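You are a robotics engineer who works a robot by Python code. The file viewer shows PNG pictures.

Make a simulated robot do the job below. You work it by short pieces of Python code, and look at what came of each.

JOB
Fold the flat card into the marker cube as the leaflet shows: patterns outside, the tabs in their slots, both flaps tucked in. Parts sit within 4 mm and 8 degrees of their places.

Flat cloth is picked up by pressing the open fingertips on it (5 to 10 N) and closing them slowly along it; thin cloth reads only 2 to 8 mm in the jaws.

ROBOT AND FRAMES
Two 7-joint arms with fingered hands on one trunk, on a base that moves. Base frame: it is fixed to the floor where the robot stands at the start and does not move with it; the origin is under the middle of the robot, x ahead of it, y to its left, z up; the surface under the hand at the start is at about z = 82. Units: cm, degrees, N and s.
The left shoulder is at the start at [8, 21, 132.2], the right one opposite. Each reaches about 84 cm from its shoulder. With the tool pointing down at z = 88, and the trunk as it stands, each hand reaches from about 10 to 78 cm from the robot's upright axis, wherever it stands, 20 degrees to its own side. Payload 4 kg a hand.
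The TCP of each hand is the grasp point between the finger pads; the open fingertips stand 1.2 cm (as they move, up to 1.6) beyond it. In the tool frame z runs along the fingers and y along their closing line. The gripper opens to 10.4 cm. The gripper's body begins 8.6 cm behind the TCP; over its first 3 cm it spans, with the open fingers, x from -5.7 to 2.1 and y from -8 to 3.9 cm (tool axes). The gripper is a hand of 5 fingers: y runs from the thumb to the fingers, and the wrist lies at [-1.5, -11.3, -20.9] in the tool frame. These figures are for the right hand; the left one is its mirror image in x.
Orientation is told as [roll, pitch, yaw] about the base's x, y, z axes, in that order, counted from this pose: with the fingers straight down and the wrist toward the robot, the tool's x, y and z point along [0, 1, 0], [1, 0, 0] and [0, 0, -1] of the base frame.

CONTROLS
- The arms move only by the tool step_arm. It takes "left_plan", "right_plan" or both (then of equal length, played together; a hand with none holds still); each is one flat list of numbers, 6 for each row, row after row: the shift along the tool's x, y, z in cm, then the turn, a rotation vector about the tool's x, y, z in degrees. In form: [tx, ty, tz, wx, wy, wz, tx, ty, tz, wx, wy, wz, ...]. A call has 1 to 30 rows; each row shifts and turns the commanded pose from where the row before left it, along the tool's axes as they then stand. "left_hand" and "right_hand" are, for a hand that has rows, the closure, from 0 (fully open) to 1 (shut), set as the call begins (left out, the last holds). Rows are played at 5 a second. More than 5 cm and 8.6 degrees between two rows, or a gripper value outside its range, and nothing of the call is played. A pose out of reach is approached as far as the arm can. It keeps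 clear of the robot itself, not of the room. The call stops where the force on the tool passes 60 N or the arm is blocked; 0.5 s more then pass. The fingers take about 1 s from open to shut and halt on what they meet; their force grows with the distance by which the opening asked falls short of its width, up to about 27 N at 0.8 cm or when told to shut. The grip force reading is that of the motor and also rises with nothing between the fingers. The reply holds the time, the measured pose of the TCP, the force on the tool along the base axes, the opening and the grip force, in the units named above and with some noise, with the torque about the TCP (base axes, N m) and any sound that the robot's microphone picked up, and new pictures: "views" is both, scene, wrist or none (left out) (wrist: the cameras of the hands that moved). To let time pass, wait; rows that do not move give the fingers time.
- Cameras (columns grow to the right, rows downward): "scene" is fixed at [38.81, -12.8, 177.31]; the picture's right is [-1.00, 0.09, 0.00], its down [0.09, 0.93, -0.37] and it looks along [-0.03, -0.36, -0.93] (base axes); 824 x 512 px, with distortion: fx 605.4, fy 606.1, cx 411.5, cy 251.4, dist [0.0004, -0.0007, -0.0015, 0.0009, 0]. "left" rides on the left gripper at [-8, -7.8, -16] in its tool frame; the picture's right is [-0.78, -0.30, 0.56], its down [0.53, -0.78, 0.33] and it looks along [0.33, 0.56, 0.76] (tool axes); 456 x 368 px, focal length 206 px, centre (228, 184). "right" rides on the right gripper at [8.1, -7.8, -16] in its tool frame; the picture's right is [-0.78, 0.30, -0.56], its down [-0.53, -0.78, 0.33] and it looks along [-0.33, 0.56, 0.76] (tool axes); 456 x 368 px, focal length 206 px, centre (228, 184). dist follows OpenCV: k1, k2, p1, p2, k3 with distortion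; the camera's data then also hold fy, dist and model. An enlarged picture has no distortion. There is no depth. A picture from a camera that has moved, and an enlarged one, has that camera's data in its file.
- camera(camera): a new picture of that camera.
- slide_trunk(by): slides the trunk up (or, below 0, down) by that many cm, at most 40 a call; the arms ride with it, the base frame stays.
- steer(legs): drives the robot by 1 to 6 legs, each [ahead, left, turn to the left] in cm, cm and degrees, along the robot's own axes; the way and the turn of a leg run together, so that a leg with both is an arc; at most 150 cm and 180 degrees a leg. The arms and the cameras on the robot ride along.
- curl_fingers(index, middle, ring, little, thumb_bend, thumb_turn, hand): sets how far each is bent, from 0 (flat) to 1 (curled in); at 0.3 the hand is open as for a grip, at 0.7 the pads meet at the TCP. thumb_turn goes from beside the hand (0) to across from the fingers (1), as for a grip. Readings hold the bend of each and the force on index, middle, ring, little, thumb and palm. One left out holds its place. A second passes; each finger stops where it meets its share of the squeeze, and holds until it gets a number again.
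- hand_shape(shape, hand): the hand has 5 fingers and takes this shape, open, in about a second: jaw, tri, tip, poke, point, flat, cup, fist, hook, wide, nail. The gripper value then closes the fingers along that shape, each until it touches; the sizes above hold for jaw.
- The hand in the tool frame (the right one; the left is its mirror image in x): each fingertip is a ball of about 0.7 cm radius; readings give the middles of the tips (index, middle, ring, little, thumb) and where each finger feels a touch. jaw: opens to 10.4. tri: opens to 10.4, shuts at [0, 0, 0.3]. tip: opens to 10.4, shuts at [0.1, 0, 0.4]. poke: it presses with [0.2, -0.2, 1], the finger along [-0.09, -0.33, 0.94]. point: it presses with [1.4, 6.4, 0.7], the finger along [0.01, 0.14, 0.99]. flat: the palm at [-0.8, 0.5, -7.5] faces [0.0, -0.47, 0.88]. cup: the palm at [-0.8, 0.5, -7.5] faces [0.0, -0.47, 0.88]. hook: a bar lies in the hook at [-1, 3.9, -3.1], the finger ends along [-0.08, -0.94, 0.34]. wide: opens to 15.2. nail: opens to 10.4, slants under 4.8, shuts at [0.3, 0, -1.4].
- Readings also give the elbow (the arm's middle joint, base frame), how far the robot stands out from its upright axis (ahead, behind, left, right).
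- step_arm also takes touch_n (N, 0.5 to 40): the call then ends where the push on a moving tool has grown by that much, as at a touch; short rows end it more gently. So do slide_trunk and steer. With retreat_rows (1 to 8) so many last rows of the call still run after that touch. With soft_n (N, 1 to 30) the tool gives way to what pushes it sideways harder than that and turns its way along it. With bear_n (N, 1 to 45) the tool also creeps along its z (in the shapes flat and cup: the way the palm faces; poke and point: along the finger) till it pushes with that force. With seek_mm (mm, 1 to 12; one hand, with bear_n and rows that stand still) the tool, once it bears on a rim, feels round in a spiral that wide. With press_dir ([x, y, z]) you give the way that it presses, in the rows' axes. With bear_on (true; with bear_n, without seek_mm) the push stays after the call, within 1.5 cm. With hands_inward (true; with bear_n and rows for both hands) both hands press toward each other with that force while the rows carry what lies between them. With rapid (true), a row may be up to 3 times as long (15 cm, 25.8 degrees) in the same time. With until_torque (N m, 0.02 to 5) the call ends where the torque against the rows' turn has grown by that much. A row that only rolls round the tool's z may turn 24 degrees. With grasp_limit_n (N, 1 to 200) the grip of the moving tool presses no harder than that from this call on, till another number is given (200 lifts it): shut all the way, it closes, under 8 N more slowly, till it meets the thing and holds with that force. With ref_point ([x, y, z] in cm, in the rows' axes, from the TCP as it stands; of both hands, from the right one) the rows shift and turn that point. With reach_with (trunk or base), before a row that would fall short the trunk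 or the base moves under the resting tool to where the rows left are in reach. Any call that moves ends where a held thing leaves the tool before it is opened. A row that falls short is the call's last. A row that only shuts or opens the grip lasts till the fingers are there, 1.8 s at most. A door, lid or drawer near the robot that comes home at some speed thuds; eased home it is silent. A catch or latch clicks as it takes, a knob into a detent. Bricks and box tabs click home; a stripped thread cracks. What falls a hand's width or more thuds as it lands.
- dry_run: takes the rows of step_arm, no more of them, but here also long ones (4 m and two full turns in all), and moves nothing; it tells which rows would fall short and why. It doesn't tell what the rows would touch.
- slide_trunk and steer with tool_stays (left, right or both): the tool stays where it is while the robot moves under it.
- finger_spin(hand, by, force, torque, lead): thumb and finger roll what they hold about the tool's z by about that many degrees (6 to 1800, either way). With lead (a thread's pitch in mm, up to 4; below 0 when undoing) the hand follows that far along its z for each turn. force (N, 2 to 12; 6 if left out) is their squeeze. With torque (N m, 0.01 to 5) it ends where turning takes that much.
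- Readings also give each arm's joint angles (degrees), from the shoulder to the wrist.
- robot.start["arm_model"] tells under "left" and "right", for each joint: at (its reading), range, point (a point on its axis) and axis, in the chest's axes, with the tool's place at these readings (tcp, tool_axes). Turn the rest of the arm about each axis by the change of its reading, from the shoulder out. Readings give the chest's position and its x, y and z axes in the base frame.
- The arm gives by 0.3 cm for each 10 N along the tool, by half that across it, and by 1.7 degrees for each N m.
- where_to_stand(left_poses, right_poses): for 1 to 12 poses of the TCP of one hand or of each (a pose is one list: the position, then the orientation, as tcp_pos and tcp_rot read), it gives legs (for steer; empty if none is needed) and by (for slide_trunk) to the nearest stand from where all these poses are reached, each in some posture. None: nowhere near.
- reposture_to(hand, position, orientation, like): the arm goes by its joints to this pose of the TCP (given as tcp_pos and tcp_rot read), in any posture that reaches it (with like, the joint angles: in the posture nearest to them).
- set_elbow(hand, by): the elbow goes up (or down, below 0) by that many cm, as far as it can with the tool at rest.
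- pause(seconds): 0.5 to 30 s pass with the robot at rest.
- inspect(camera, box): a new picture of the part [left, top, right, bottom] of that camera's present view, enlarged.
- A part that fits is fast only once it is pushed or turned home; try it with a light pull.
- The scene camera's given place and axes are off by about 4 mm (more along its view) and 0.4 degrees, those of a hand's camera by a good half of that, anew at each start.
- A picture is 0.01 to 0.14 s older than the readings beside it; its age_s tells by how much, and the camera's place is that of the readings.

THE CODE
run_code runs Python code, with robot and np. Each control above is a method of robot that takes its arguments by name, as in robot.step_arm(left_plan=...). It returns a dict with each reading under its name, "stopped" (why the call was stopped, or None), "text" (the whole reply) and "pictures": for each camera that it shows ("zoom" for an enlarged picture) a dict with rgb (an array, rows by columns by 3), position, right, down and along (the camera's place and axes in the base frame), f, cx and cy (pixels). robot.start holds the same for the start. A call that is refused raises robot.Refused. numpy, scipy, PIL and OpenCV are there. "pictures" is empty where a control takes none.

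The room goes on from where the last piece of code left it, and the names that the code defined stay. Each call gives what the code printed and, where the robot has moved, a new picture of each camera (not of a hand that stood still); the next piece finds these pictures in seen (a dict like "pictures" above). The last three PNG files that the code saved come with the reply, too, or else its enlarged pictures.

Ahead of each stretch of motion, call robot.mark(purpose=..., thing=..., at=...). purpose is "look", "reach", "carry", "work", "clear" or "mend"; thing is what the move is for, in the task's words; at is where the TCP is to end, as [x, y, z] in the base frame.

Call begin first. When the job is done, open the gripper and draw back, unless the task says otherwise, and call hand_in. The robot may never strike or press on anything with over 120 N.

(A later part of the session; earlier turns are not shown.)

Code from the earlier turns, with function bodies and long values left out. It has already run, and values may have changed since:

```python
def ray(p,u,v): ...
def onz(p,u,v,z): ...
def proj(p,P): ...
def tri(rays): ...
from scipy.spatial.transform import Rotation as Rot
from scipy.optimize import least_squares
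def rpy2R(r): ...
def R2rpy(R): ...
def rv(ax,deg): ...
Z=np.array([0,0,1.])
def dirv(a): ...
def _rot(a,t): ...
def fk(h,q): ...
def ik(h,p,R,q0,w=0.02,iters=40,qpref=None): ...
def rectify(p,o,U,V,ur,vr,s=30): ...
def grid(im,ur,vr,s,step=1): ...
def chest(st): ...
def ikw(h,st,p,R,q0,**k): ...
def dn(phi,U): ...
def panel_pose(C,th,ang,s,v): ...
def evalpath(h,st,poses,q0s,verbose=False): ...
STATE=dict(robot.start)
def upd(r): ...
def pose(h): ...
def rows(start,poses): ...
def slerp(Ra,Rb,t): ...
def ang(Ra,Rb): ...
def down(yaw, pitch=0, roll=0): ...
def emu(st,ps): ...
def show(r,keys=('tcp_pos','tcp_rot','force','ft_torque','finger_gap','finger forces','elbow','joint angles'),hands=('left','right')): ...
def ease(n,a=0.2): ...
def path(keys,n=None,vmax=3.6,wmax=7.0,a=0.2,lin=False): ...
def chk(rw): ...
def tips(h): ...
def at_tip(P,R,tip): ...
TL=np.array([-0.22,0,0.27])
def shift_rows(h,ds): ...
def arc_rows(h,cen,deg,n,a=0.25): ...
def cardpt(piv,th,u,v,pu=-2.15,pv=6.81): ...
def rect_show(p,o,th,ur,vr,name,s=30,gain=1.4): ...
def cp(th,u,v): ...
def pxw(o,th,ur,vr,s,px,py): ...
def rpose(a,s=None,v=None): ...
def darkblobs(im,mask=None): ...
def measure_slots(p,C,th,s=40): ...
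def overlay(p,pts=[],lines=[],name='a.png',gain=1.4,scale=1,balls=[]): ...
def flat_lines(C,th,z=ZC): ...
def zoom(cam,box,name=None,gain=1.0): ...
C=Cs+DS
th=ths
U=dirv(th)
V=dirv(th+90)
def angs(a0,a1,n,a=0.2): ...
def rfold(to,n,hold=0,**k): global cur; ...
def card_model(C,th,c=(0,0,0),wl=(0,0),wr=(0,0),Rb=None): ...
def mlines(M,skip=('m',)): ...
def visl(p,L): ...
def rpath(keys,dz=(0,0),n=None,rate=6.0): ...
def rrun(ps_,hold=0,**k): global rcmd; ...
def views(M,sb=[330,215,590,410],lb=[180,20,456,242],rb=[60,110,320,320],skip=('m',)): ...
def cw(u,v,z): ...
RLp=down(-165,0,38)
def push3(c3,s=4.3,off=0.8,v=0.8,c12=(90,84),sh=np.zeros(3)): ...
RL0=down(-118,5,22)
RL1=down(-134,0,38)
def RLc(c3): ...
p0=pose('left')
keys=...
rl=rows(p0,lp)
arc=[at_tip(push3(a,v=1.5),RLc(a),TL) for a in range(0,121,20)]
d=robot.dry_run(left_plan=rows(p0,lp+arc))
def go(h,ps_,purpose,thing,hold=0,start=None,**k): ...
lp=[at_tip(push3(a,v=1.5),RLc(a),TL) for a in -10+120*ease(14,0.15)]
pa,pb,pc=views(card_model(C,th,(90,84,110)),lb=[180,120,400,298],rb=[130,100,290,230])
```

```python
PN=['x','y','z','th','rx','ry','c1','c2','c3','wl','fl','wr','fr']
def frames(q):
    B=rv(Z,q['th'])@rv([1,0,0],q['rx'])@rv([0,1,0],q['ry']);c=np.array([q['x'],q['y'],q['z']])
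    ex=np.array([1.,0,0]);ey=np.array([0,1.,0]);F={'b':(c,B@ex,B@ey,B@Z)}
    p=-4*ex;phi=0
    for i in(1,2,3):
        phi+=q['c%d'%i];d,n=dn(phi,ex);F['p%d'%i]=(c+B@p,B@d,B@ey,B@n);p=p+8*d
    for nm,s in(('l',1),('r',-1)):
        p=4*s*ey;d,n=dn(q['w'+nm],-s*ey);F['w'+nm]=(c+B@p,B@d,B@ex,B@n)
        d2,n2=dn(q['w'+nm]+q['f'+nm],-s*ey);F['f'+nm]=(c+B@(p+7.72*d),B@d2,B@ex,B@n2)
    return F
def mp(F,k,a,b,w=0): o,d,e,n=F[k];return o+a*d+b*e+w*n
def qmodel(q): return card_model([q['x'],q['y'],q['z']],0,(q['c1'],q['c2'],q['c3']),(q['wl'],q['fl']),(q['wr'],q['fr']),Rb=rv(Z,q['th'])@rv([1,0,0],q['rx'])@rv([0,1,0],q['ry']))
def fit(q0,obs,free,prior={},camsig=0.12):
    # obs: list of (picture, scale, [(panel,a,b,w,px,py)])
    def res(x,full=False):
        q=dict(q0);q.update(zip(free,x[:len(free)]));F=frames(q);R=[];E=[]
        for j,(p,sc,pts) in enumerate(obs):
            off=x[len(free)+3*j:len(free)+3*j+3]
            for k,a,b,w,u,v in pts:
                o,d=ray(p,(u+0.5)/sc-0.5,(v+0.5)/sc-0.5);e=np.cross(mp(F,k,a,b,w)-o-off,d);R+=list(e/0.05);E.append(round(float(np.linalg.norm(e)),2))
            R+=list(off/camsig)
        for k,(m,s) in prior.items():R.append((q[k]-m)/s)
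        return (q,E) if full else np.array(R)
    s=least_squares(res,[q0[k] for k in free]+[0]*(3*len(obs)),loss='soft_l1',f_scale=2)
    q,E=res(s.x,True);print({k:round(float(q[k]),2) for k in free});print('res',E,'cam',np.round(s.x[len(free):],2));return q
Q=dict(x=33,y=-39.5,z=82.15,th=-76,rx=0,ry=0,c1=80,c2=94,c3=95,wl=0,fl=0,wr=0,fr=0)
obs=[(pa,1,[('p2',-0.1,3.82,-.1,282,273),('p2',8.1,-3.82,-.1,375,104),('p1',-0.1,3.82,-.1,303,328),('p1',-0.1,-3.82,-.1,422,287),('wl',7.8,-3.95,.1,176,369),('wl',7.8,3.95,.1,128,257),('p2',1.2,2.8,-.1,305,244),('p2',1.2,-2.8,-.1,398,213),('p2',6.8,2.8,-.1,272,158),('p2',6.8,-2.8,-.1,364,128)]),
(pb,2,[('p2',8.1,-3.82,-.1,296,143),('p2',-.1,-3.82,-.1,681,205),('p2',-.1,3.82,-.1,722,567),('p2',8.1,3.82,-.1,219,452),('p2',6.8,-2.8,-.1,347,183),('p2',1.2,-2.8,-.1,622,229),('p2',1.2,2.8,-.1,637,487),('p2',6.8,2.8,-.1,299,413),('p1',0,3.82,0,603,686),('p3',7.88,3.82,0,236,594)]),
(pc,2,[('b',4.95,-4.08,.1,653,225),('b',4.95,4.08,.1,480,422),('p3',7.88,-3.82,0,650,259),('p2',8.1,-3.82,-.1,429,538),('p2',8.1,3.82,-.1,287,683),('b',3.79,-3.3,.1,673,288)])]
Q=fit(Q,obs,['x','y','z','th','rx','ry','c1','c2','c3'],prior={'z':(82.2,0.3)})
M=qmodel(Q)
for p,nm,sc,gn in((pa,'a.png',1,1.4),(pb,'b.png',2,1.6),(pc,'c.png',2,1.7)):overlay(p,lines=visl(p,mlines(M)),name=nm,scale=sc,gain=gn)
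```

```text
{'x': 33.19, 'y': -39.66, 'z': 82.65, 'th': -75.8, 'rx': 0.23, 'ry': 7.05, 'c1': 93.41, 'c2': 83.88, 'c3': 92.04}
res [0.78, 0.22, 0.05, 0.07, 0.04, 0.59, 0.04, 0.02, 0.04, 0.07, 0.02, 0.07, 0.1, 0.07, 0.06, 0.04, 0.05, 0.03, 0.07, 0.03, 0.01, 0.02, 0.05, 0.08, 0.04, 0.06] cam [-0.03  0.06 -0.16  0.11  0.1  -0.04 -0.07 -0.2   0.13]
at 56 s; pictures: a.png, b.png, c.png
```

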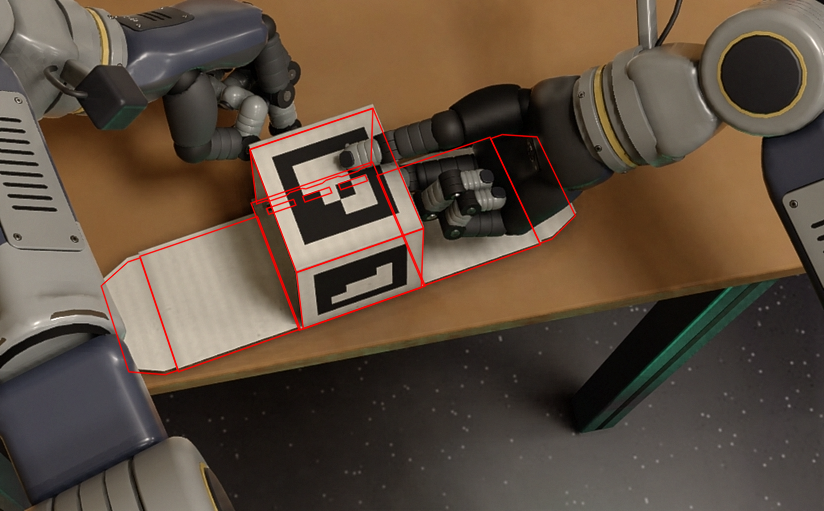

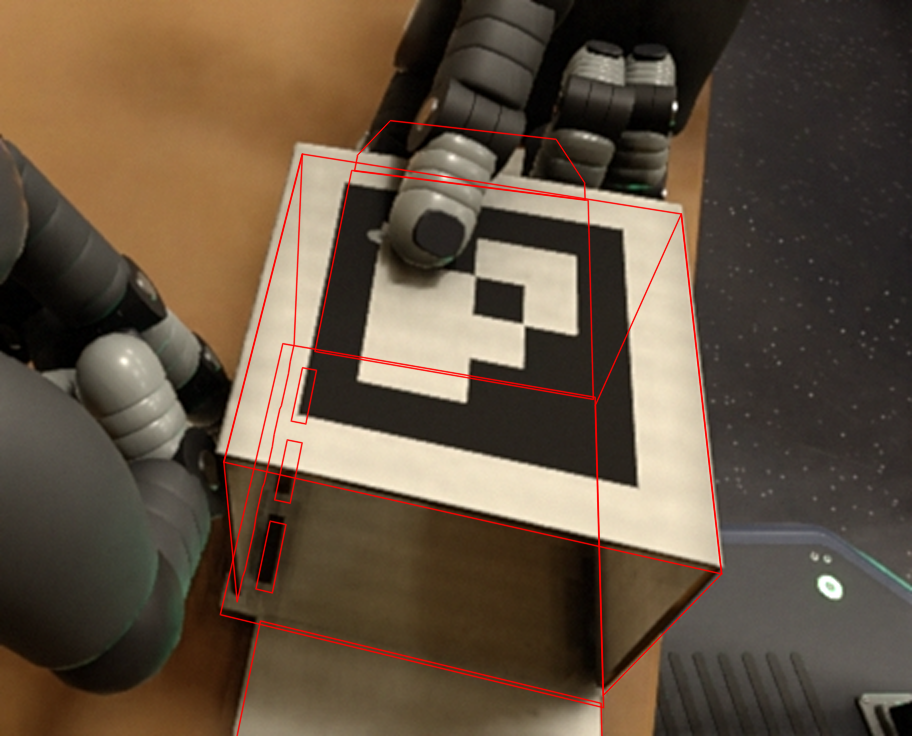

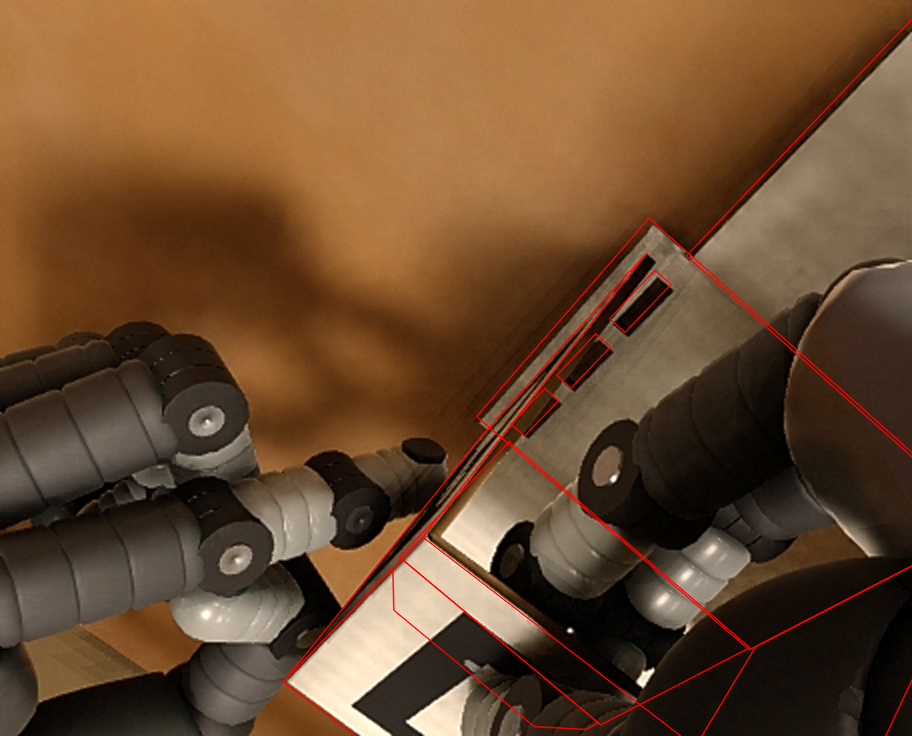

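```python
print(STATE['right_fingertips'],STATE['right_touch'])
F=frames(Q);p0=pose('left')
def inpanel(k,P): o,d,e,n=F[k];return np.array([(P-o)@d,(P-o)@e,(P-o)@n])
print('thumb touch',inpanel('p3',p0[0]+p0[1]@np.array([-0.88,-2.31,-2.28])),'tip',inpanel('p3',tips('left')[0]))
t0=tips('left')[0];Uq=dirv(Q['th']);Vq=dirv(Q['th']+90)
tgt=t0+3.3*Uq+1.2*Vq+[0,0,0.2]
lp=path([p0,at_tip(tgt,down(-126,3,27),TL)],5)
d=robot.dry_run(left_plan=rows(p0,lp));print(d['text'])
if 'every row' in d['text']:
    r=go('left',lp,'mend','last panel with the tabs',hold=1)
    pa,pb,pc=views(None,lb=[200,130,420,308],rb=[110,90,290,236])
```

```text
[[0.92, 0.61, 0.51], [-0.97, 0.31, 0.34], [-2.49, -0.41, -6.6], [-3.7, -0.44, -7.1], [0.17, -0.7, 0.36]] [[0.95, 0.16, 0.48], [-0.98, -0.16, 0.32], None, None, [0.08, -0.21, 0.33]]
thumb touch [ 1.52  3.78 -0.14] tip [ 3.88  1.12 -0.75]
every row is in reach
left fingertips at the last pose, as now bent (base frame): [[37.5, -47.8, 86.8], [40.5, -49.1, 90.7], [42.1, -49.9, 90.7], [43.3, -50.6, 90.8], [39.1, -48.3, 90.9]]
t 57.5 stopped None {"left joints allow a turn about the tool's z of": [10.0, -120.0], 'robot x, y, heading': [13.74, 3.46, -60.9], 'chest position': [14.04, 3.62, 121.25]}
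  left {'tcp_pos': [37.8, -47.91, 86.99], 'tcp_rot': [-26.7, -2.9, -124.4], 'force': [-0.5, 0.1, 0.4], 'ft_torque': [0.02, 0.0, 0.01], 'finger_gap': 0.0, 'finger forces': [0.3, 0.0, 0.1, 0.0, 0.1, 0.0], 'elbow': [42.8, -15.7, 102.66], 'joint angles': [-12.5, 55.9, 7.1, 33.9, 41.0, -85.5, -48.7]}
  right {'tcp_pos': [31.96, -42.51, 90.38], 'tcp_rot': [89.3, 83.8, -84.5], 'force': [1.2, -0.7, 0.1], 'ft_torque': [0.04, 0.04, 0.02], 'finger_gap': 0.03, 'finger forces': [10.5, 9.1, 0.1, 0.1, 19.8, 0.0], 'elbow': [0.82, -15.58, 91.52], 'joint angles': [1.6, 8.5, 6.4, 97.9, 48.3, -85.1, 106.8]}
  aim [ 37.92 -48.07  86.82] rot err 0.47 tip [ 37.45 -47.83  86.84] [-0.23, 0.13, 0.29] None [[-0.37, -0.29, 0.69], None, None, None, None]
at 58 s; pictures: scene, left, a.png, b.png, c.png
```

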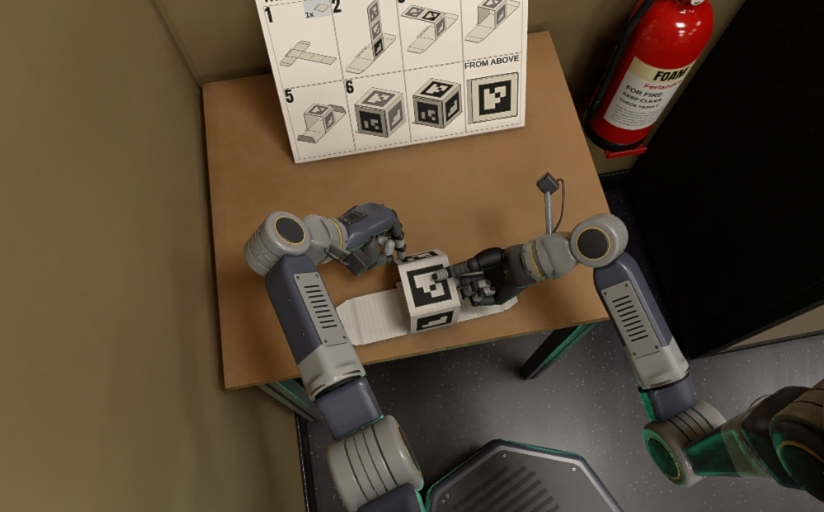

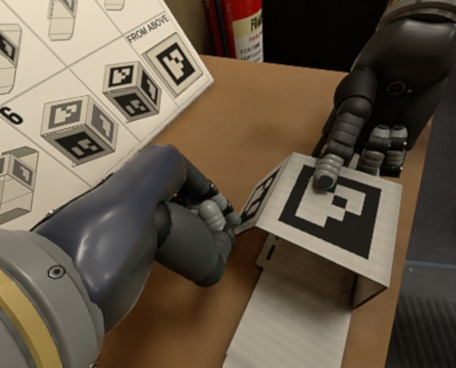

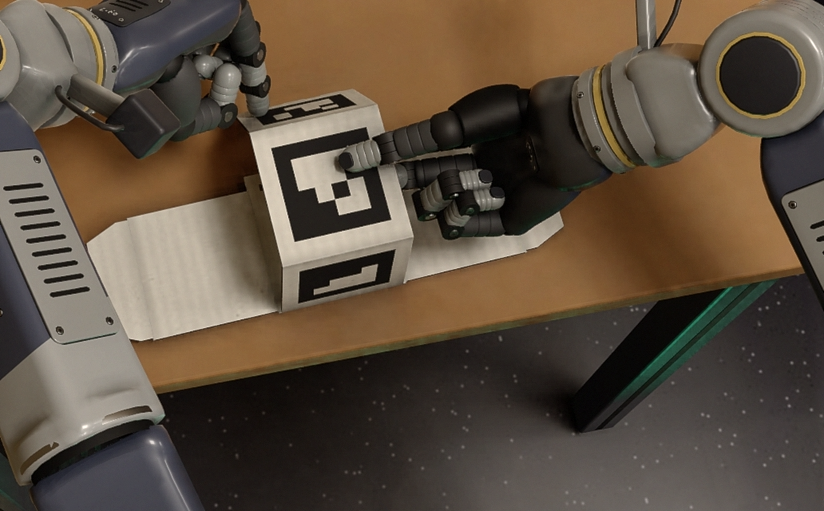

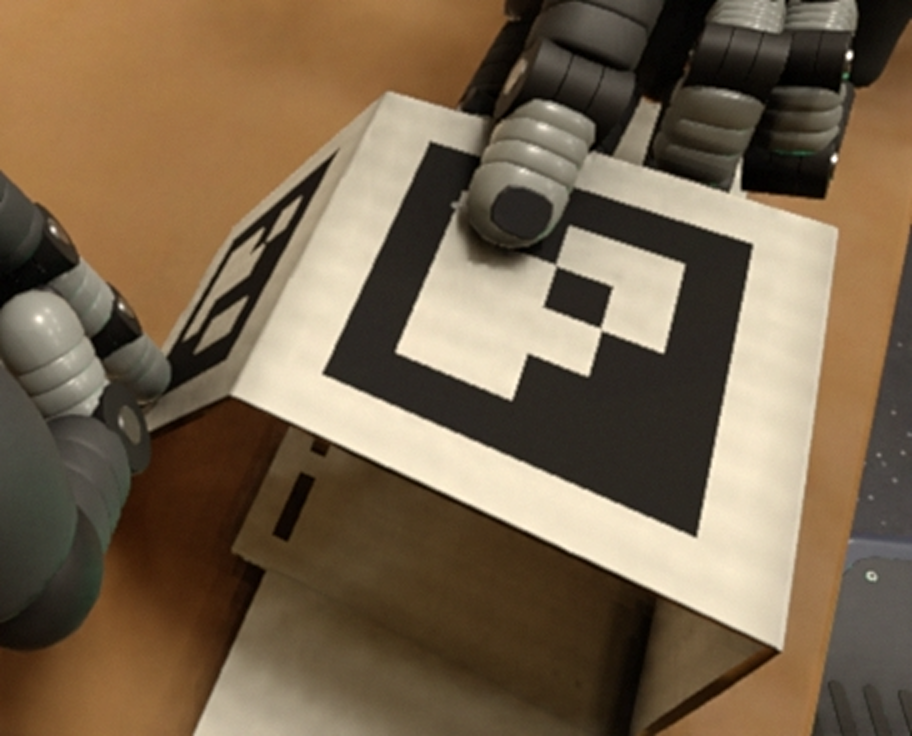

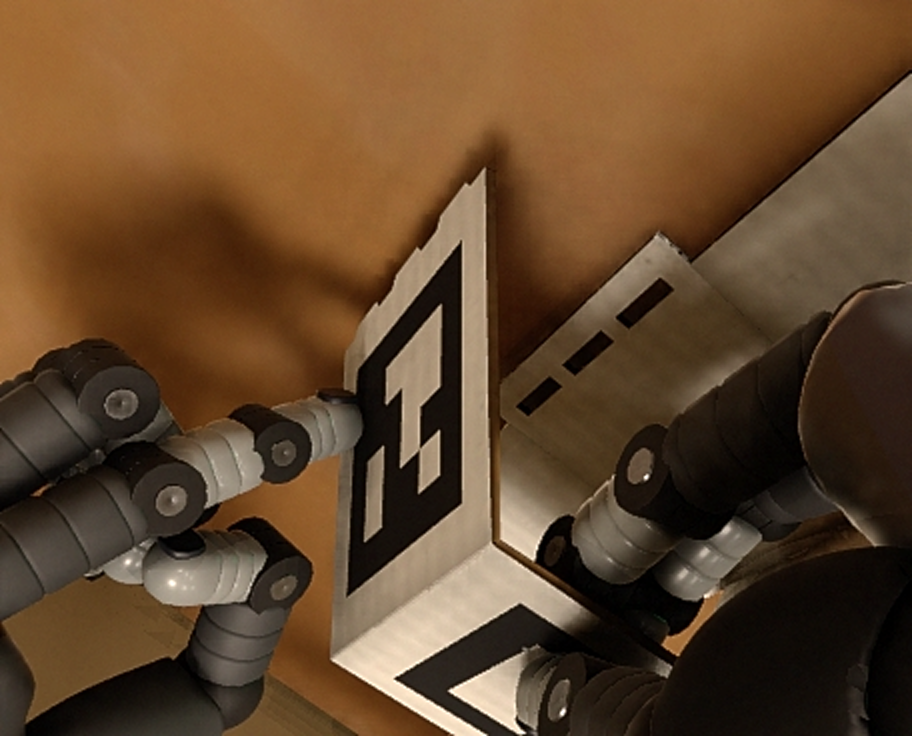

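```python
obs=[(pa,1,[('p2',-0.1,3.82,-.1,283,268),('p2',-0.1,-3.82,-.1,413,236),('p2',8.1,-3.82,-.1,377,106),('p1',-0.1,3.82,-.1,282,312),('p1',-0.1,-3.82,-.1,404,284),('wl',7.8,-3.95,.1,154,339),('wl',7.8,3.95,.1,128,218),('p2',1.2,2.8,-.1,294,241),('p2',1.2,-2.8,-.1,391,218),('p2',6.8,2.8,-.1,271,149),('p2',6.8,-2.8,-.1,366,127),('b',4.95,4.08,.1,243,177)]),
(pb,2,[('p2',8.1,-3.82,-.1,388,92),('p2',-.1,-3.82,-.1,837,229),('p2',-.1,3.82,-.1,782,651),('p2',8.1,3.82,-.1,230,395),('p2',6.8,-2.8,-.1,430,143),('p2',1.2,-2.8,-.1,752,243),('p2',1.2,2.8,-.1,697,537),('p2',6.8,2.8,-.1,324,375),('b',4.95,4.08,.1,232,549),('p3',1.2,-2.8,-.1,336,154)]),
(pc,2,[('b',4.95,-4.08,.1,659,234),('p3',7.88,-3.82,-.1,486,168),('p2',8.1,-3.82,-.1,494,543),('p2',8.1,3.82,-.1,331,660),('b',3.79,-3.3,.1,673,289),('b',4.21,3.3,.1,516,404),('p3',6.8,-2.8,-.1,462,240),('p3',1.2,-2.8,-.1,461,502),('p3',1.2,2.8,-.1,347,597),('p2',6.8,-2.8,-.1,520,604),('p2',6.8,2.8,-.1,396,679)])]
Q=fit(Q,obs,['x','y','z','th','rx','ry','c1','c2','c3'],prior={'z':(82.2,0.3)})
F=frames(Q);print('tip',inpanel('p3',tips('left')[0]),'rtcp',inpanel('p2',pose('right')[0]),STATE['right_fingertips'])
```

```text
{'x': 33.95, 'y': -40.65, 'z': 82.28, 'th': -81.41, 'rx': 1.49, 'ry': 1.45, 'c1': 92.83, 'c2': 83.42, 'c3': 63.17}
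res [0.07, 0.04, 0.14, 0.04, 0.07, 0.05, 0.09, 0.08, 0.05, 0.04, 0.08, 0.05, 0.03, 0.1, 0.02, 0.06, 0.07, 0.06, 0.08, 0.01, 0.06, 0.07, 0.05, 0.04, 0.12, 0.05, 0.06, 0.03, 0.01, 0.05, 0.11, 0.06, 0.03] cam [ 0.09  0.13 -0.02 -0.01  0.08 -0.05 -0.09 -0.33  0.06]
tip [ 4.89  2.5  -0.75] rtcp [ 4.94 -2.04  0.13] [[0.91, 0.49, 0.36], [-0.75, 0.47, 0.38], [-2.49, -0.41, -6.6], [-3.7, -0.44, -7.1], [0.03, -0.69, 0.38]]
at 58 s; pictures: none, as the robot has not moved
```

```python
def both(lp,rp,purpose,thing,hold=0,ls=None,rs=None,dry=True,**k):
    rl=rows(ls or pose('left'),lp)+[0]*(6*hold);rr=rows(rs or pose('right'),rp)+[0]*(6*hold)
    print(chk(rl),chk(rr))
    if dry:
        d=robot.dry_run(left_plan=rl,right_plan=rr)
        if 'every row' not in d['text']: print(d['text']);return None
    robot.mark(purpose=purpose,thing=thing,at=[float(x) for x in lp[-1][0]])
    r=robot.step_arm(left_plan=rl,right_plan=rr,**k);show(r)
    print('  L err',np.round(pose('left')[0]-lp[-1][0],2),'R err',np.round(pose('right')[0]-rp[-1][0],2),r.get('left_touch'),r.get('left_mean force'),r.get('right_mean force'))
    return r
Q0=dict(Q);F0=frames(Q0);Pc2=F0['p2'][0];Vq=F0['p2'][2];pr0=pose('right')
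sgn=np.sign(np.cross(F0['p2'][1],F0['p2'][3])@Vq)
def Rat(c2):
    Rm=rv(Vq,sgn*(c2-Q0['c2']));return Pc2+Rm@(pr0[0]-Pc2),Rm@pr0[1]
def Lat(c2,c3,s=4.8,v=2.7,w=-0.78):
    q=dict(Q0,c2=c2,c3=c3);return mp(frames(q),'p3',s,v,w)
RLa=pose('left')[1];RLb=down(-128,2,31)
e=ease(13,0.2)
c2s=Q0['c2']+(56-Q0['c2'])*np.minimum(1,e*1.25);c3s=63.2+(127-63.2)*e
rp=[Rat(c) for c in c2s];lp=[at_tip(Lat(a+2.5*t,b),slerp(RLa,RLb,t),TL) for a,b,t in zip(c2s,c3s,e)]
print(np.array([p for p,_ in lp])[::3])
r=both(lp,rp,'work','last panel with the tabs',hold=2)
if r: pa,pb,pc=views(qmodel(dict(Q0,c2=58.5,c3=127)),lb=[200,110,456,330],rb=[110,90,290,236])
```

```text
[[ 37.89 -47.89  87.16]
 [ 37.77 -47.22  87.87]
 [ 37.6  -46.26  88.7 ]
 [ 37.4  -45.09  89.51]
 [ 37.26 -44.09  89.34]]
(15, np.float64(0.49), np.float64(0.47)) (15, np.float64(0.27), np.float64(3.08))
t 61.0 stopped None {"left joints allow a turn about the tool's z of": [30.0, -140.0], "right joints allow a turn about the tool's z of": [120.0, -40.0], 'robot x, y, heading': [13.74, 3.46, -60.9], 'chest position': [14.03, 3.63, 121.25]}
  left {'tcp_pos': [37.17, -43.98, 89.38], 'tcp_rot': [-30.7, -1.5, -127.1], 'force': [1.5, -1.4, 0.4], 'ft_torque': [-0.01, 0.02, 0.01], 'finger_gap': 0.0, 'finger forces': [1.5, 0.0, 0.0, 0.0, 0.0, 0.0], 'elbow': [42.62, -14.39, 101.23], 'joint angles': [-12.2, 51.9, 7.5, 44.6, 42.3, -96.0, -43.8]}
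  right {'tcp_pos': [31.74, -41.93, 92.78], 'tcp_rot': [92.7, 56.8, -82.1], 'force': [-0.5, 1.4, -1.0], 'ft_torque': [0.03, 0.04, 0.08], 'finger_gap': 0.03, 'finger forces': [13.3, 9.6, 0.0, 0.0, 21.2, 0.0], 'elbow': [-2.23, -10.43, 91.51], 'joint angles': [-0.2, -2.2, 4.8, 107.0, 47.5, -64.4, 87.1]}
  L err [-0.09  0.11  0.04] R err [-0.07  0.01  0.13] [[-0.52, 0.02, 0.6], None, None, None, None] [0.31, -1.42, 0.84] [-0.38, 1.68, -0.43]
at 61 s; pictures: scene, right, left, a.png, b.png, c.png
```

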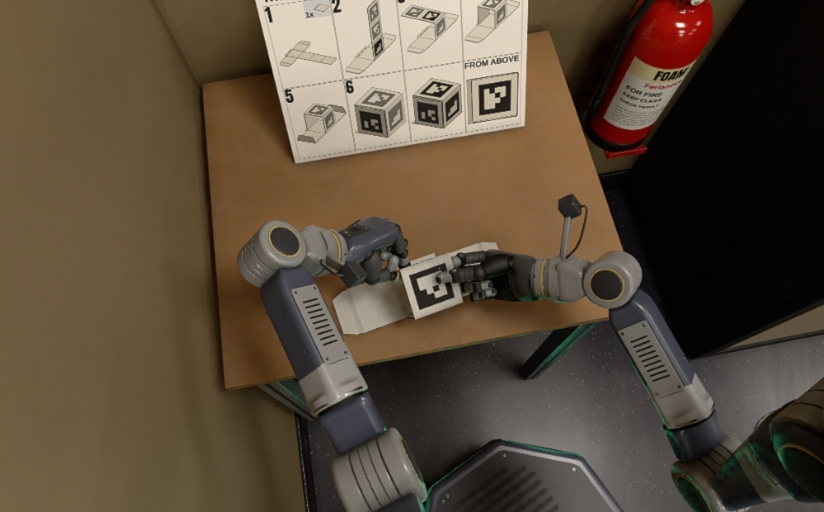

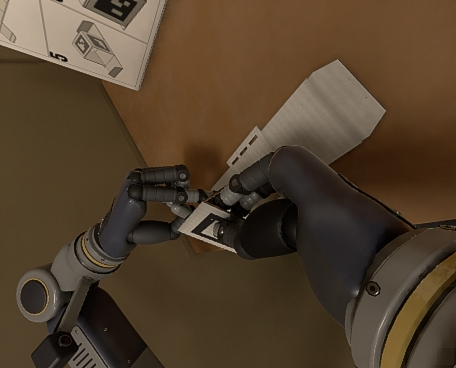

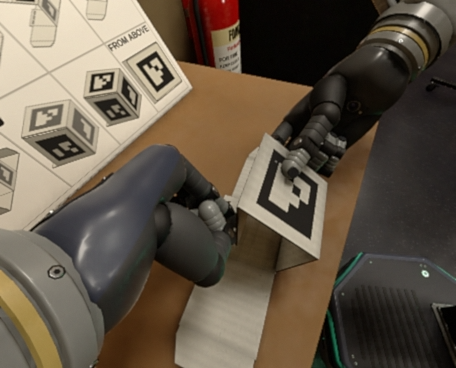

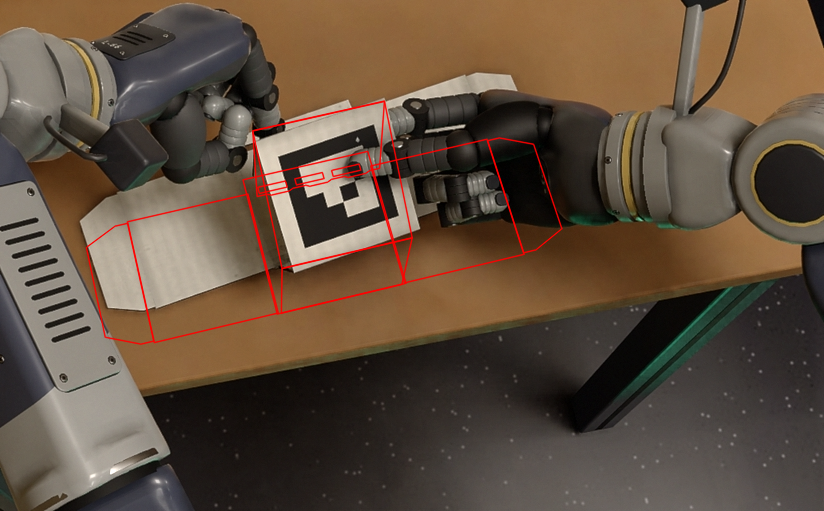

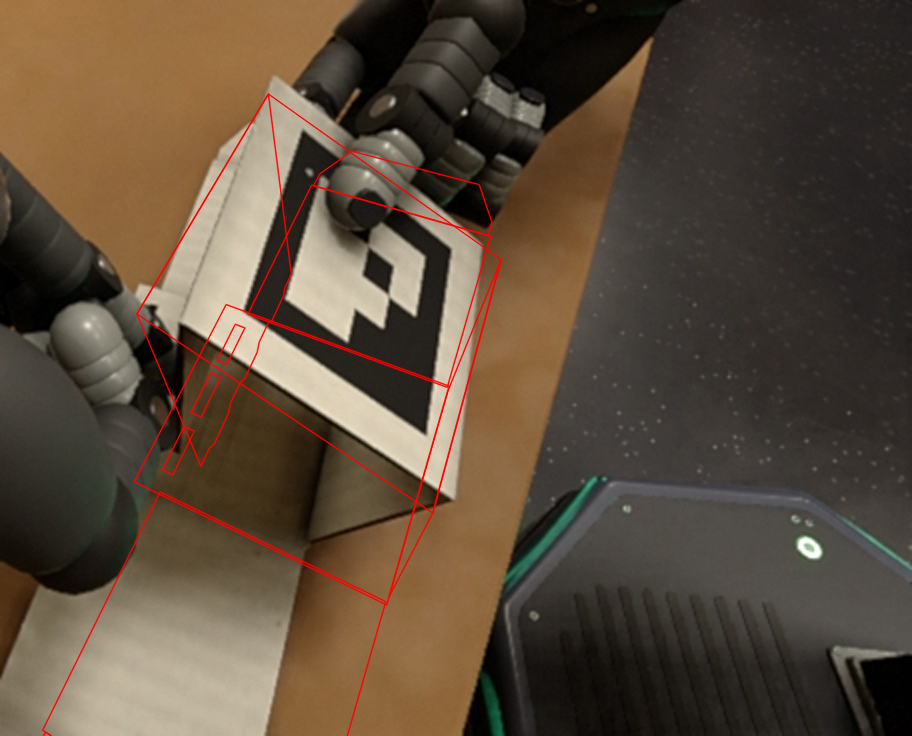

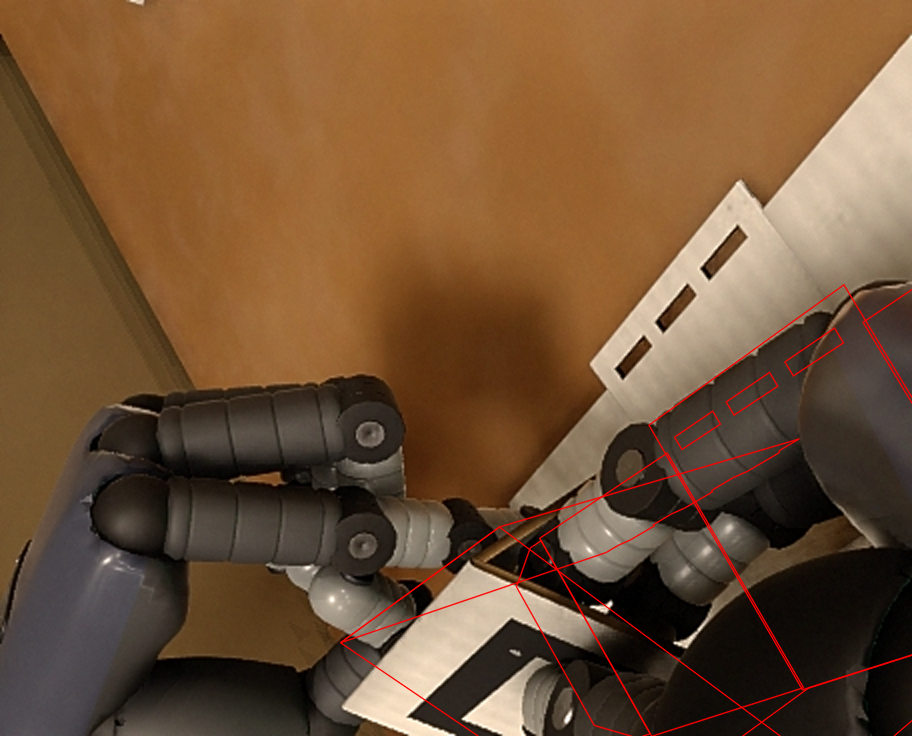

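```python
obs=[(pa,1,[('p2',-0.1,3.82,-.1,293,271),('p2',-0.1,-3.82,-.1,419,229),('p2',8.1,3.82,-.1,254,145),('wl',7.8,-3.95,.1,141,310),('wl',7.8,3.95,.1,107,197),('p2',1.2,2.8,-.1,305,247),('p2',1.2,-2.8,-.1,399,216),('p2',6.8,2.8,-.1,278,156),('p2',6.8,-2.8,-.1,374,125),('b',4.95,-4.08,.1,349,100),('wr',7.8,3.95,.1,467,74)]),
(pb,2,[('p2',8.1,-3.82,-.1,274,76),('p2',-.1,3.82,-.1,455,499),('p2',8.1,3.82,-.1,180,323),('p2',6.8,-2.8,-.1,303,130),('p2',1.2,-2.8,-.1,451,249),('p2',1.2,2.8,-.1,425,434),('p2',6.8,2.8,-.1,246,309),('b',4.95,-4.08,.1,138,284),('p1',0,3.82,0,308,542),('p3',7.88,3.82,0,181,450)]),
(pc,2,[('b',4.95,-4.08,.1,739,182),('b',4.95,4.08,.1,590,363),('p2',8.1,-3.82,-.1,470,561),('p2',8.1,3.82,-.1,342,708),('b',3.79,-3.3,.1,748,237),('b',4.21,3.3,.1,613,367),('p2',6.8,-2.8,-.1,511,618),('p2',6.8,2.8,-.1,407,717),('p3',2.5,-3.82,0,555,512)][:-1])]
Q=fit(dict(Q,c1=70,c2=80,c3=115),obs,['x','y','z','th','rx','ry','c1','c2','c3'],prior={'z':(82.2,0.3)})
F=frames(Q);print('tip',inpanel('p3',tips('left')[0]),'rtcp',inpanel('p2',pose('right')[0]),STATE['right_fingertips'],STATE['right_touch'])
M=qmodel(Q)
for p,nm,sc,gn in((pb,'b.png',2,2.0),(pc,'c.png',2,1.7)):overlay(p,lines=visl(p,mlines(M)),name=nm,scale=sc,gain=gn)
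```

```text
{'x': 34.55, 'y': -43.75, 'z': 82.33, 'th': -74.89, 'rx': 1.2, 'ry': 0.04, 'c1': 71.24, 'c2': 71.73, 'c3': 124.09}
res [0.23, 0.06, 0.15, 0.68, 0.31, 0.07, 0.1, 0.1, 0.09, 0.42, 0.48, 0.05, 0.04, 0.15, 0.02, 0.04, 0.04, 0.08, 0.14, 0.04, 0.09, 0.06, 0.06, 0.08, 0.12, 0.06, 0.04, 0.04, 0.06] cam [ 0.02  0.01 -0.33  0.07  0.05  0.05 -0.09 -0.06  0.14]
tip [ 5.64  2.13 -0.68] rtcp [ 5.01 -2.02  0.12] [[1.21, 0.31, 0.41], [-0.8, 0.53, 0.4], [-2.49, -0.41, -6.6], [-3.7, -0.44, -7.1], [-0.13, -0.71, 0.38]] [[1.18, -0.13, 0.26], [-1.03, 0.13, 0.42], None, None, [-0.08, -0.3, 0.27]]
at 61 s; pictures: b.png, c.png
```

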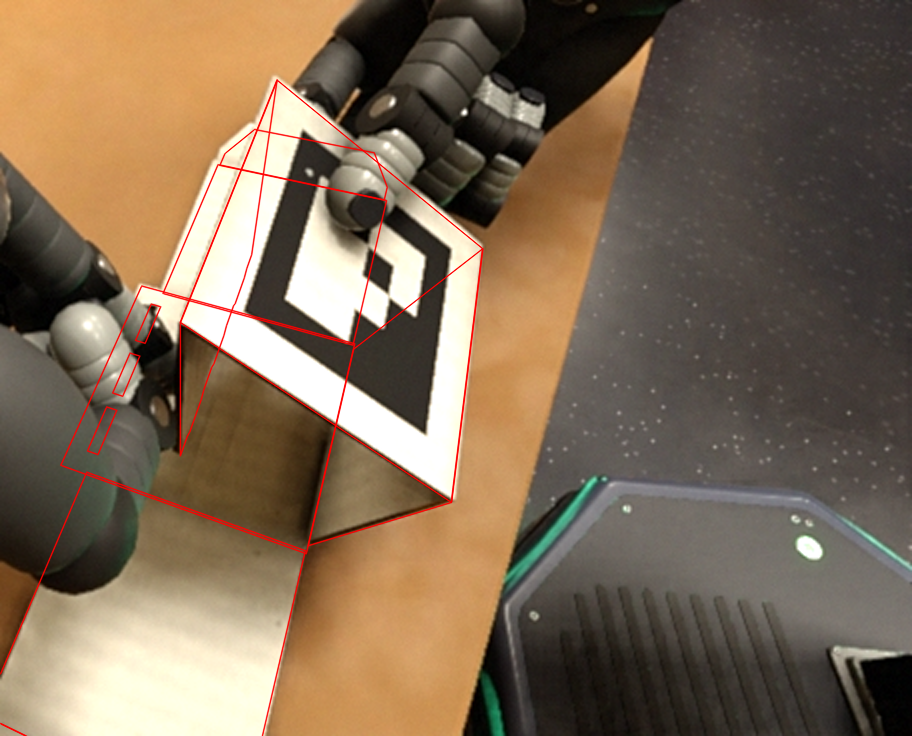

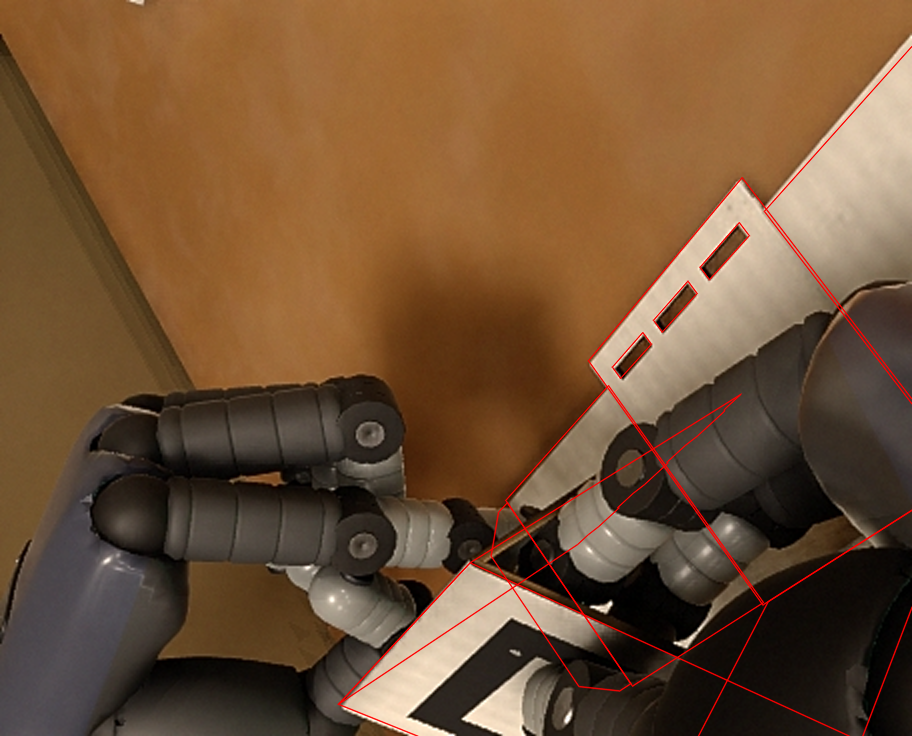

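```python
def Fm(F,k): o,d,e,n=F[k];return o,np.c_[d,n,np.cross(d,n)]
def rel(Fp,P): return Fp[1].T@(P[0]-Fp[0]),Fp[1].T@P[1]
def app(Fp,r_): return Fp[0]+Fp[1]@r_[0],Fp[1]@r_[1]
def lerpq(a,b,t): return {k:a[k]+(b[k]-a[k])*t for k in a}
def tabpos(q): F=frames(q);return inF(F,'b',mp(F,'p3',8.12,0))
def inF(F,k,P): o,d,e,n=F[k];return np.array([(P-o)@d,(P-o)@e,(P-o)@n])
rel0=rel(Fm(F0,'p2'),pr0);rel1=rel(Fm(frames(Q),'p2'),pose('right'))
print(rel0[0],np.degrees(Rot.from_matrix(rel0[1]).as_rotvec()),rel1[0],np.degrees(Rot.from_matrix(rel1[1]).as_rotvec()))
Qt=dict(Q,z=82.22,th=-79.5,rx=0.5,ry=0,c1=90,c2=82,c3=97,x=34.2,y=-43.3)
e=ease(12,0.2);rp=[];lp=[];RLa=pose('left')[1];RLb=down(-126,3,23)
for t in e:
    q=lerpq(Q,Qt,t);Fq=frames(q)
    rp.append(app(Fm(Fq,'p2'),(rel1[0]+(rel0[0]-rel1[0])*t,slerp(rel1[1],rel0[1],t*0.8))))
    lp.append(at_tip(mp(Fq,'p3',5.64-0.6*t,2.13+0.3*t,-0.72),slerp(RLa,RLb,t),TL))
    print(tabpos(q),end=' ')
print(rp[-1][0],R2rpy(rp[-1][1]),lp[-1][0])
r=both(lp,rp,'work','tabs into the slots',hold=2)
if r: pa,pb,pc=views(qmodel(Qt),lb=[200,130,420,308],rb=[130,100,290,230])
```

```text
[ 4.94  0.13 -2.04] [-1.74  2.28 -3.94] [ 5.01  0.12 -2.02] [-5.22  7.91  3.59]
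[0.39 0.   4.2 ] [ 0.73 -0.    4.01] [ 1.17 -0.    3.74] [ 1.58 -0.    3.46] [1.98 0.   3.16] [ 2.37 -0.    2.84] [2.73 0.   2.51] [3.08 0.   2.16] [ 3.42 -0.    1.8 ] [3.73 0.   1.43] [3.96 0.   1.13] [ 4.06 -0.    0.99] [ 32.29 -44.58  90.77] [ 82.56  79.45 -90.56] [ 37.67 -47.68  86.49]
(14, np.float64(0.45), np.float64(0.8)) (14, np.float64(0.34), np.float64(2.24))
t 65.0 stopped None {"left joints allow a turn about the tool's z of": [20.0, -130.0], "right joints allow a turn about the tool's z of": [100.0, -70.0], 'robot x, y, heading': [13.74, 3.46, -60.9], 'chest position': [14.04, 3.6, 121.25]}
  left {'tcp_pos': [37.87, -47.88, 86.54], 'tcp_rot': [-23.2, -2.8, -125.1], 'force': [0.5, 0.4, -0.2], 'ft_torque': [-0.01, 0.01, 0.01], 'finger_gap': 0.0, 'finger forces': [0.3, 0.0, 0.0, 0.1, 0.1, 0.0], 'elbow': [42.45, -14.87, 101.53], 'joint angles': [-13.1, 53.3, 6.1, 38.7, 39.9, -84.9, -49.0]}
  right {'tcp_pos': [32.48, -44.5, 90.79], 'tcp_rot': [82.7, 78.9, -90.5], 'force': [-1.2, 0.3, 1.1], 'ft_torque': [0.02, 0.05, 0.02], 'finger_gap': 0.03, 'finger forces': [12.2, 8.1, 0.0, 0.0, 20.7, 0.0], 'elbow': [1.46, -16.74, 91.4], 'joint angles': [1.7, 11.5, 6.4, 95.7, 46.2, -83.7, 103.4]}
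  L err [ 0.2  -0.2   0.05] R err [0.19 0.08 0.02] [[-0.57, -0.12, 0.62], None, None, None, None] [0.11, -0.28, -0.02] [-0.98, -0.02, 1.16]
at 65 s; pictures: scene, right, left, a.png, b.png, c.png
```

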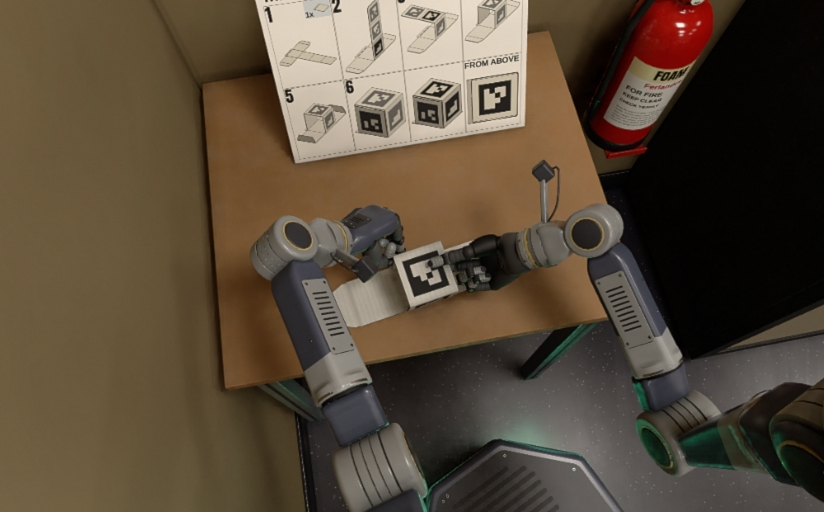

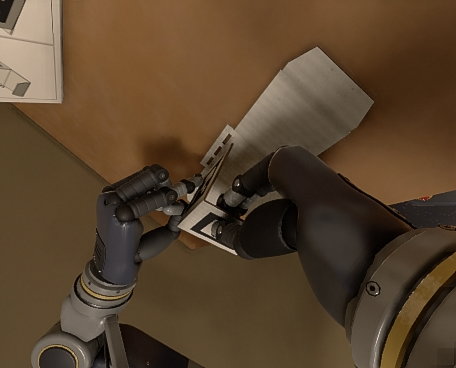

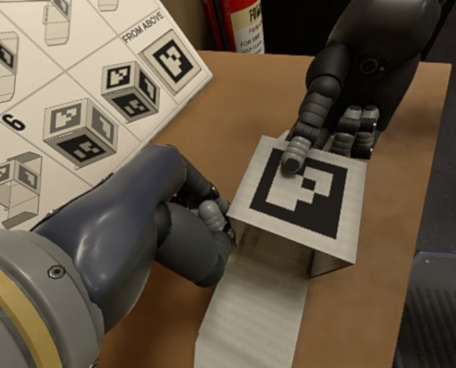

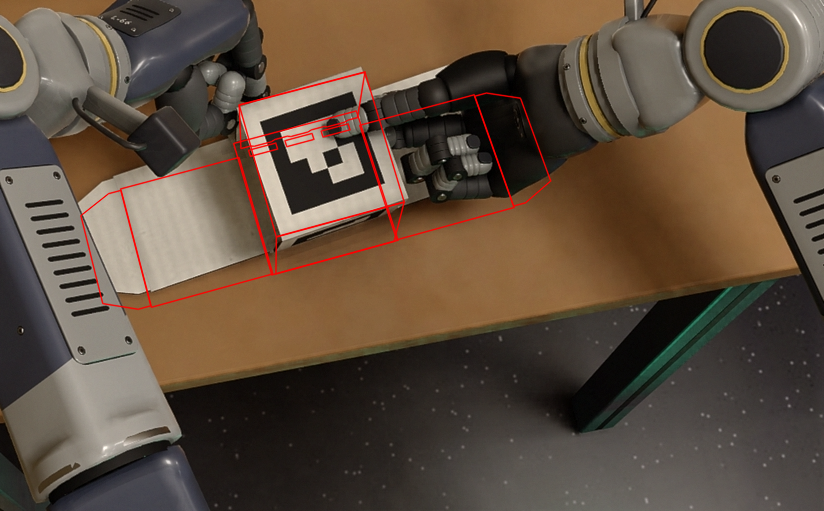

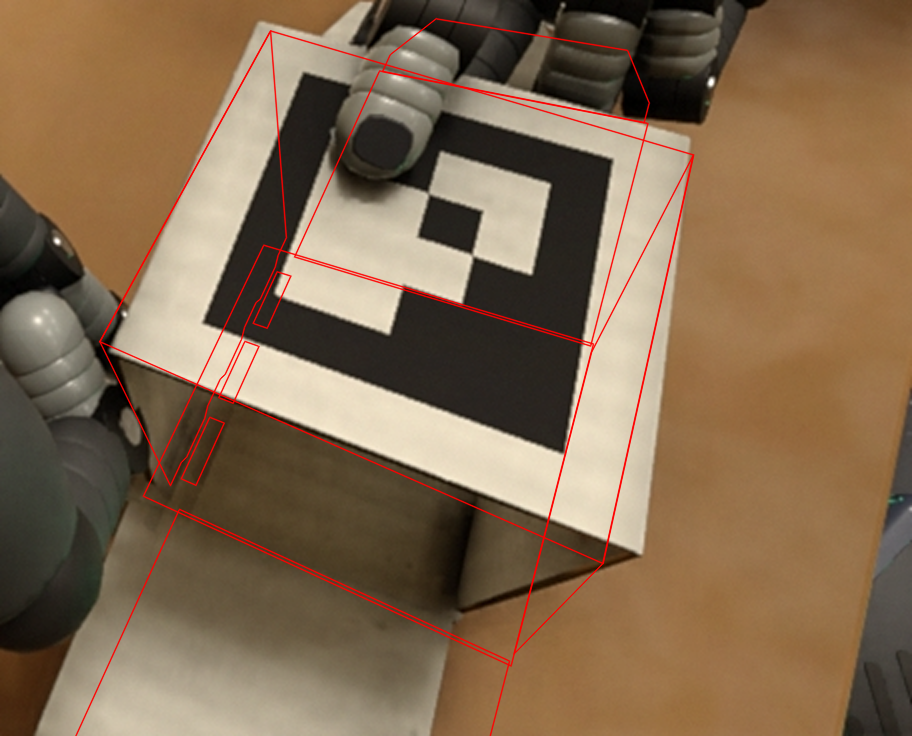

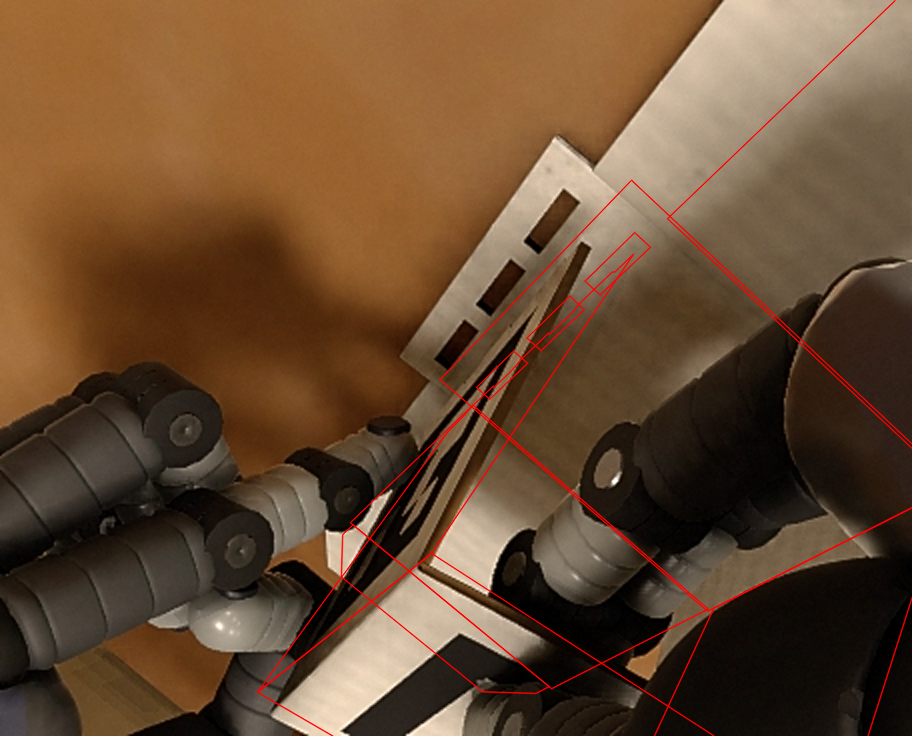

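```python
obs=[(pa,1,[('p2',-0.1,3.82,-.1,278,240),('p2',-0.1,-3.82,-.1,404,201),('p2',8.1,-3.82,-.1,361,68),('wl',7.8,-3.95,.1,145,292),('p2',1.2,2.8,-.1,291,213),('p2',1.2,-2.8,-.1,384,183),('p2',6.8,2.8,-.1,260,122),('p2',6.8,-2.8,-.1,354,92),('p1',-0.1,3.82,-.1,275,252)]),
(pb,2,[('p2',8.1,-3.82,-.1,259,21),('p2',-.1,3.82,-.1,642,555),('p2',8.1,3.82,-.1,108,349),('p2',-.1,-3.82,-.1,690,138),('p2',6.8,-2.8,-.1,303,72),('p2',1.2,-2.8,-.1,612,158),('p2',1.2,2.8,-.1,565,452),('p2',6.8,2.8,-.1,204,322),('p1',0,3.82,0,458,610),('p3',7.88,3.82,0,153,482)]),
(pc,2,[('b',4.95,-4.08,.1,555,139),('b',4.95,4.08,.1,401,355),('p2',8.1,-3.82,-.1,420,570),('p2',8.1,3.82,-.1,272,713),('b',3.79,-3.3,.1,580,202),('b',4.21,3.3,.1,434,359),('p2',6.8,-2.8,-.1,460,634),('p3',7.88,-3.82,0,585,244)])]
Q=fit(dict(Q,c1=78,c2=92,c3=90),obs,['x','y','z','th','rx','ry','c1','c2','c3'],prior={'z':(82.2,0.3)})
F=frames(Q);print('tip',inpanel('p3',tips('left')[0]),'rtcp',inpanel('p2',pose('right')[0]),'tab',tabpos(Q),np.degrees(Rot.from_matrix(rel(Fm(F,'p2'),pose('right'))[1]).as_rotvec()))
M=qmodel(Q)
for p,nm,sc,gn in((pb,'b.png',2,2.0),(pc,'c.png',2,1.7)):overlay(p,lines=visl(p,mlines(M)),name=nm,scale=sc,gain=gn)
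```

```text
{'x': 34.55, 'y': -44.75, 'z': 82.24, 'th': -76.22, 'rx': 0.12, 'ry': 0.77, 'c1': 77.48, 'c2': 92.11, 'c3': 92.73}
res [0.22, 0.23, 0.1, 0.24, 0.04, 0.05, 0.03, 0.19, 0.14, 0.02, 0.03, 0.05, 0.12, 0.09, 0.05, 0.09, 0.02, 0.06, 0.08, 0.03, 0.07, 0.07, 0.1, 0.05, 0.01, 0.03, 0.11] cam [ 0.02  0.11 -0.1   0.12  0.04 -0.06 -0.16 -0.17  0.18]
tip [ 5.33  2.02 -0.88] rtcp [ 4.94 -1.93  0.16] tab [3.22 0.   1.21] [-2.77  6.72 -1.3 ]
at 65 s; pictures: b.png, c.png
```

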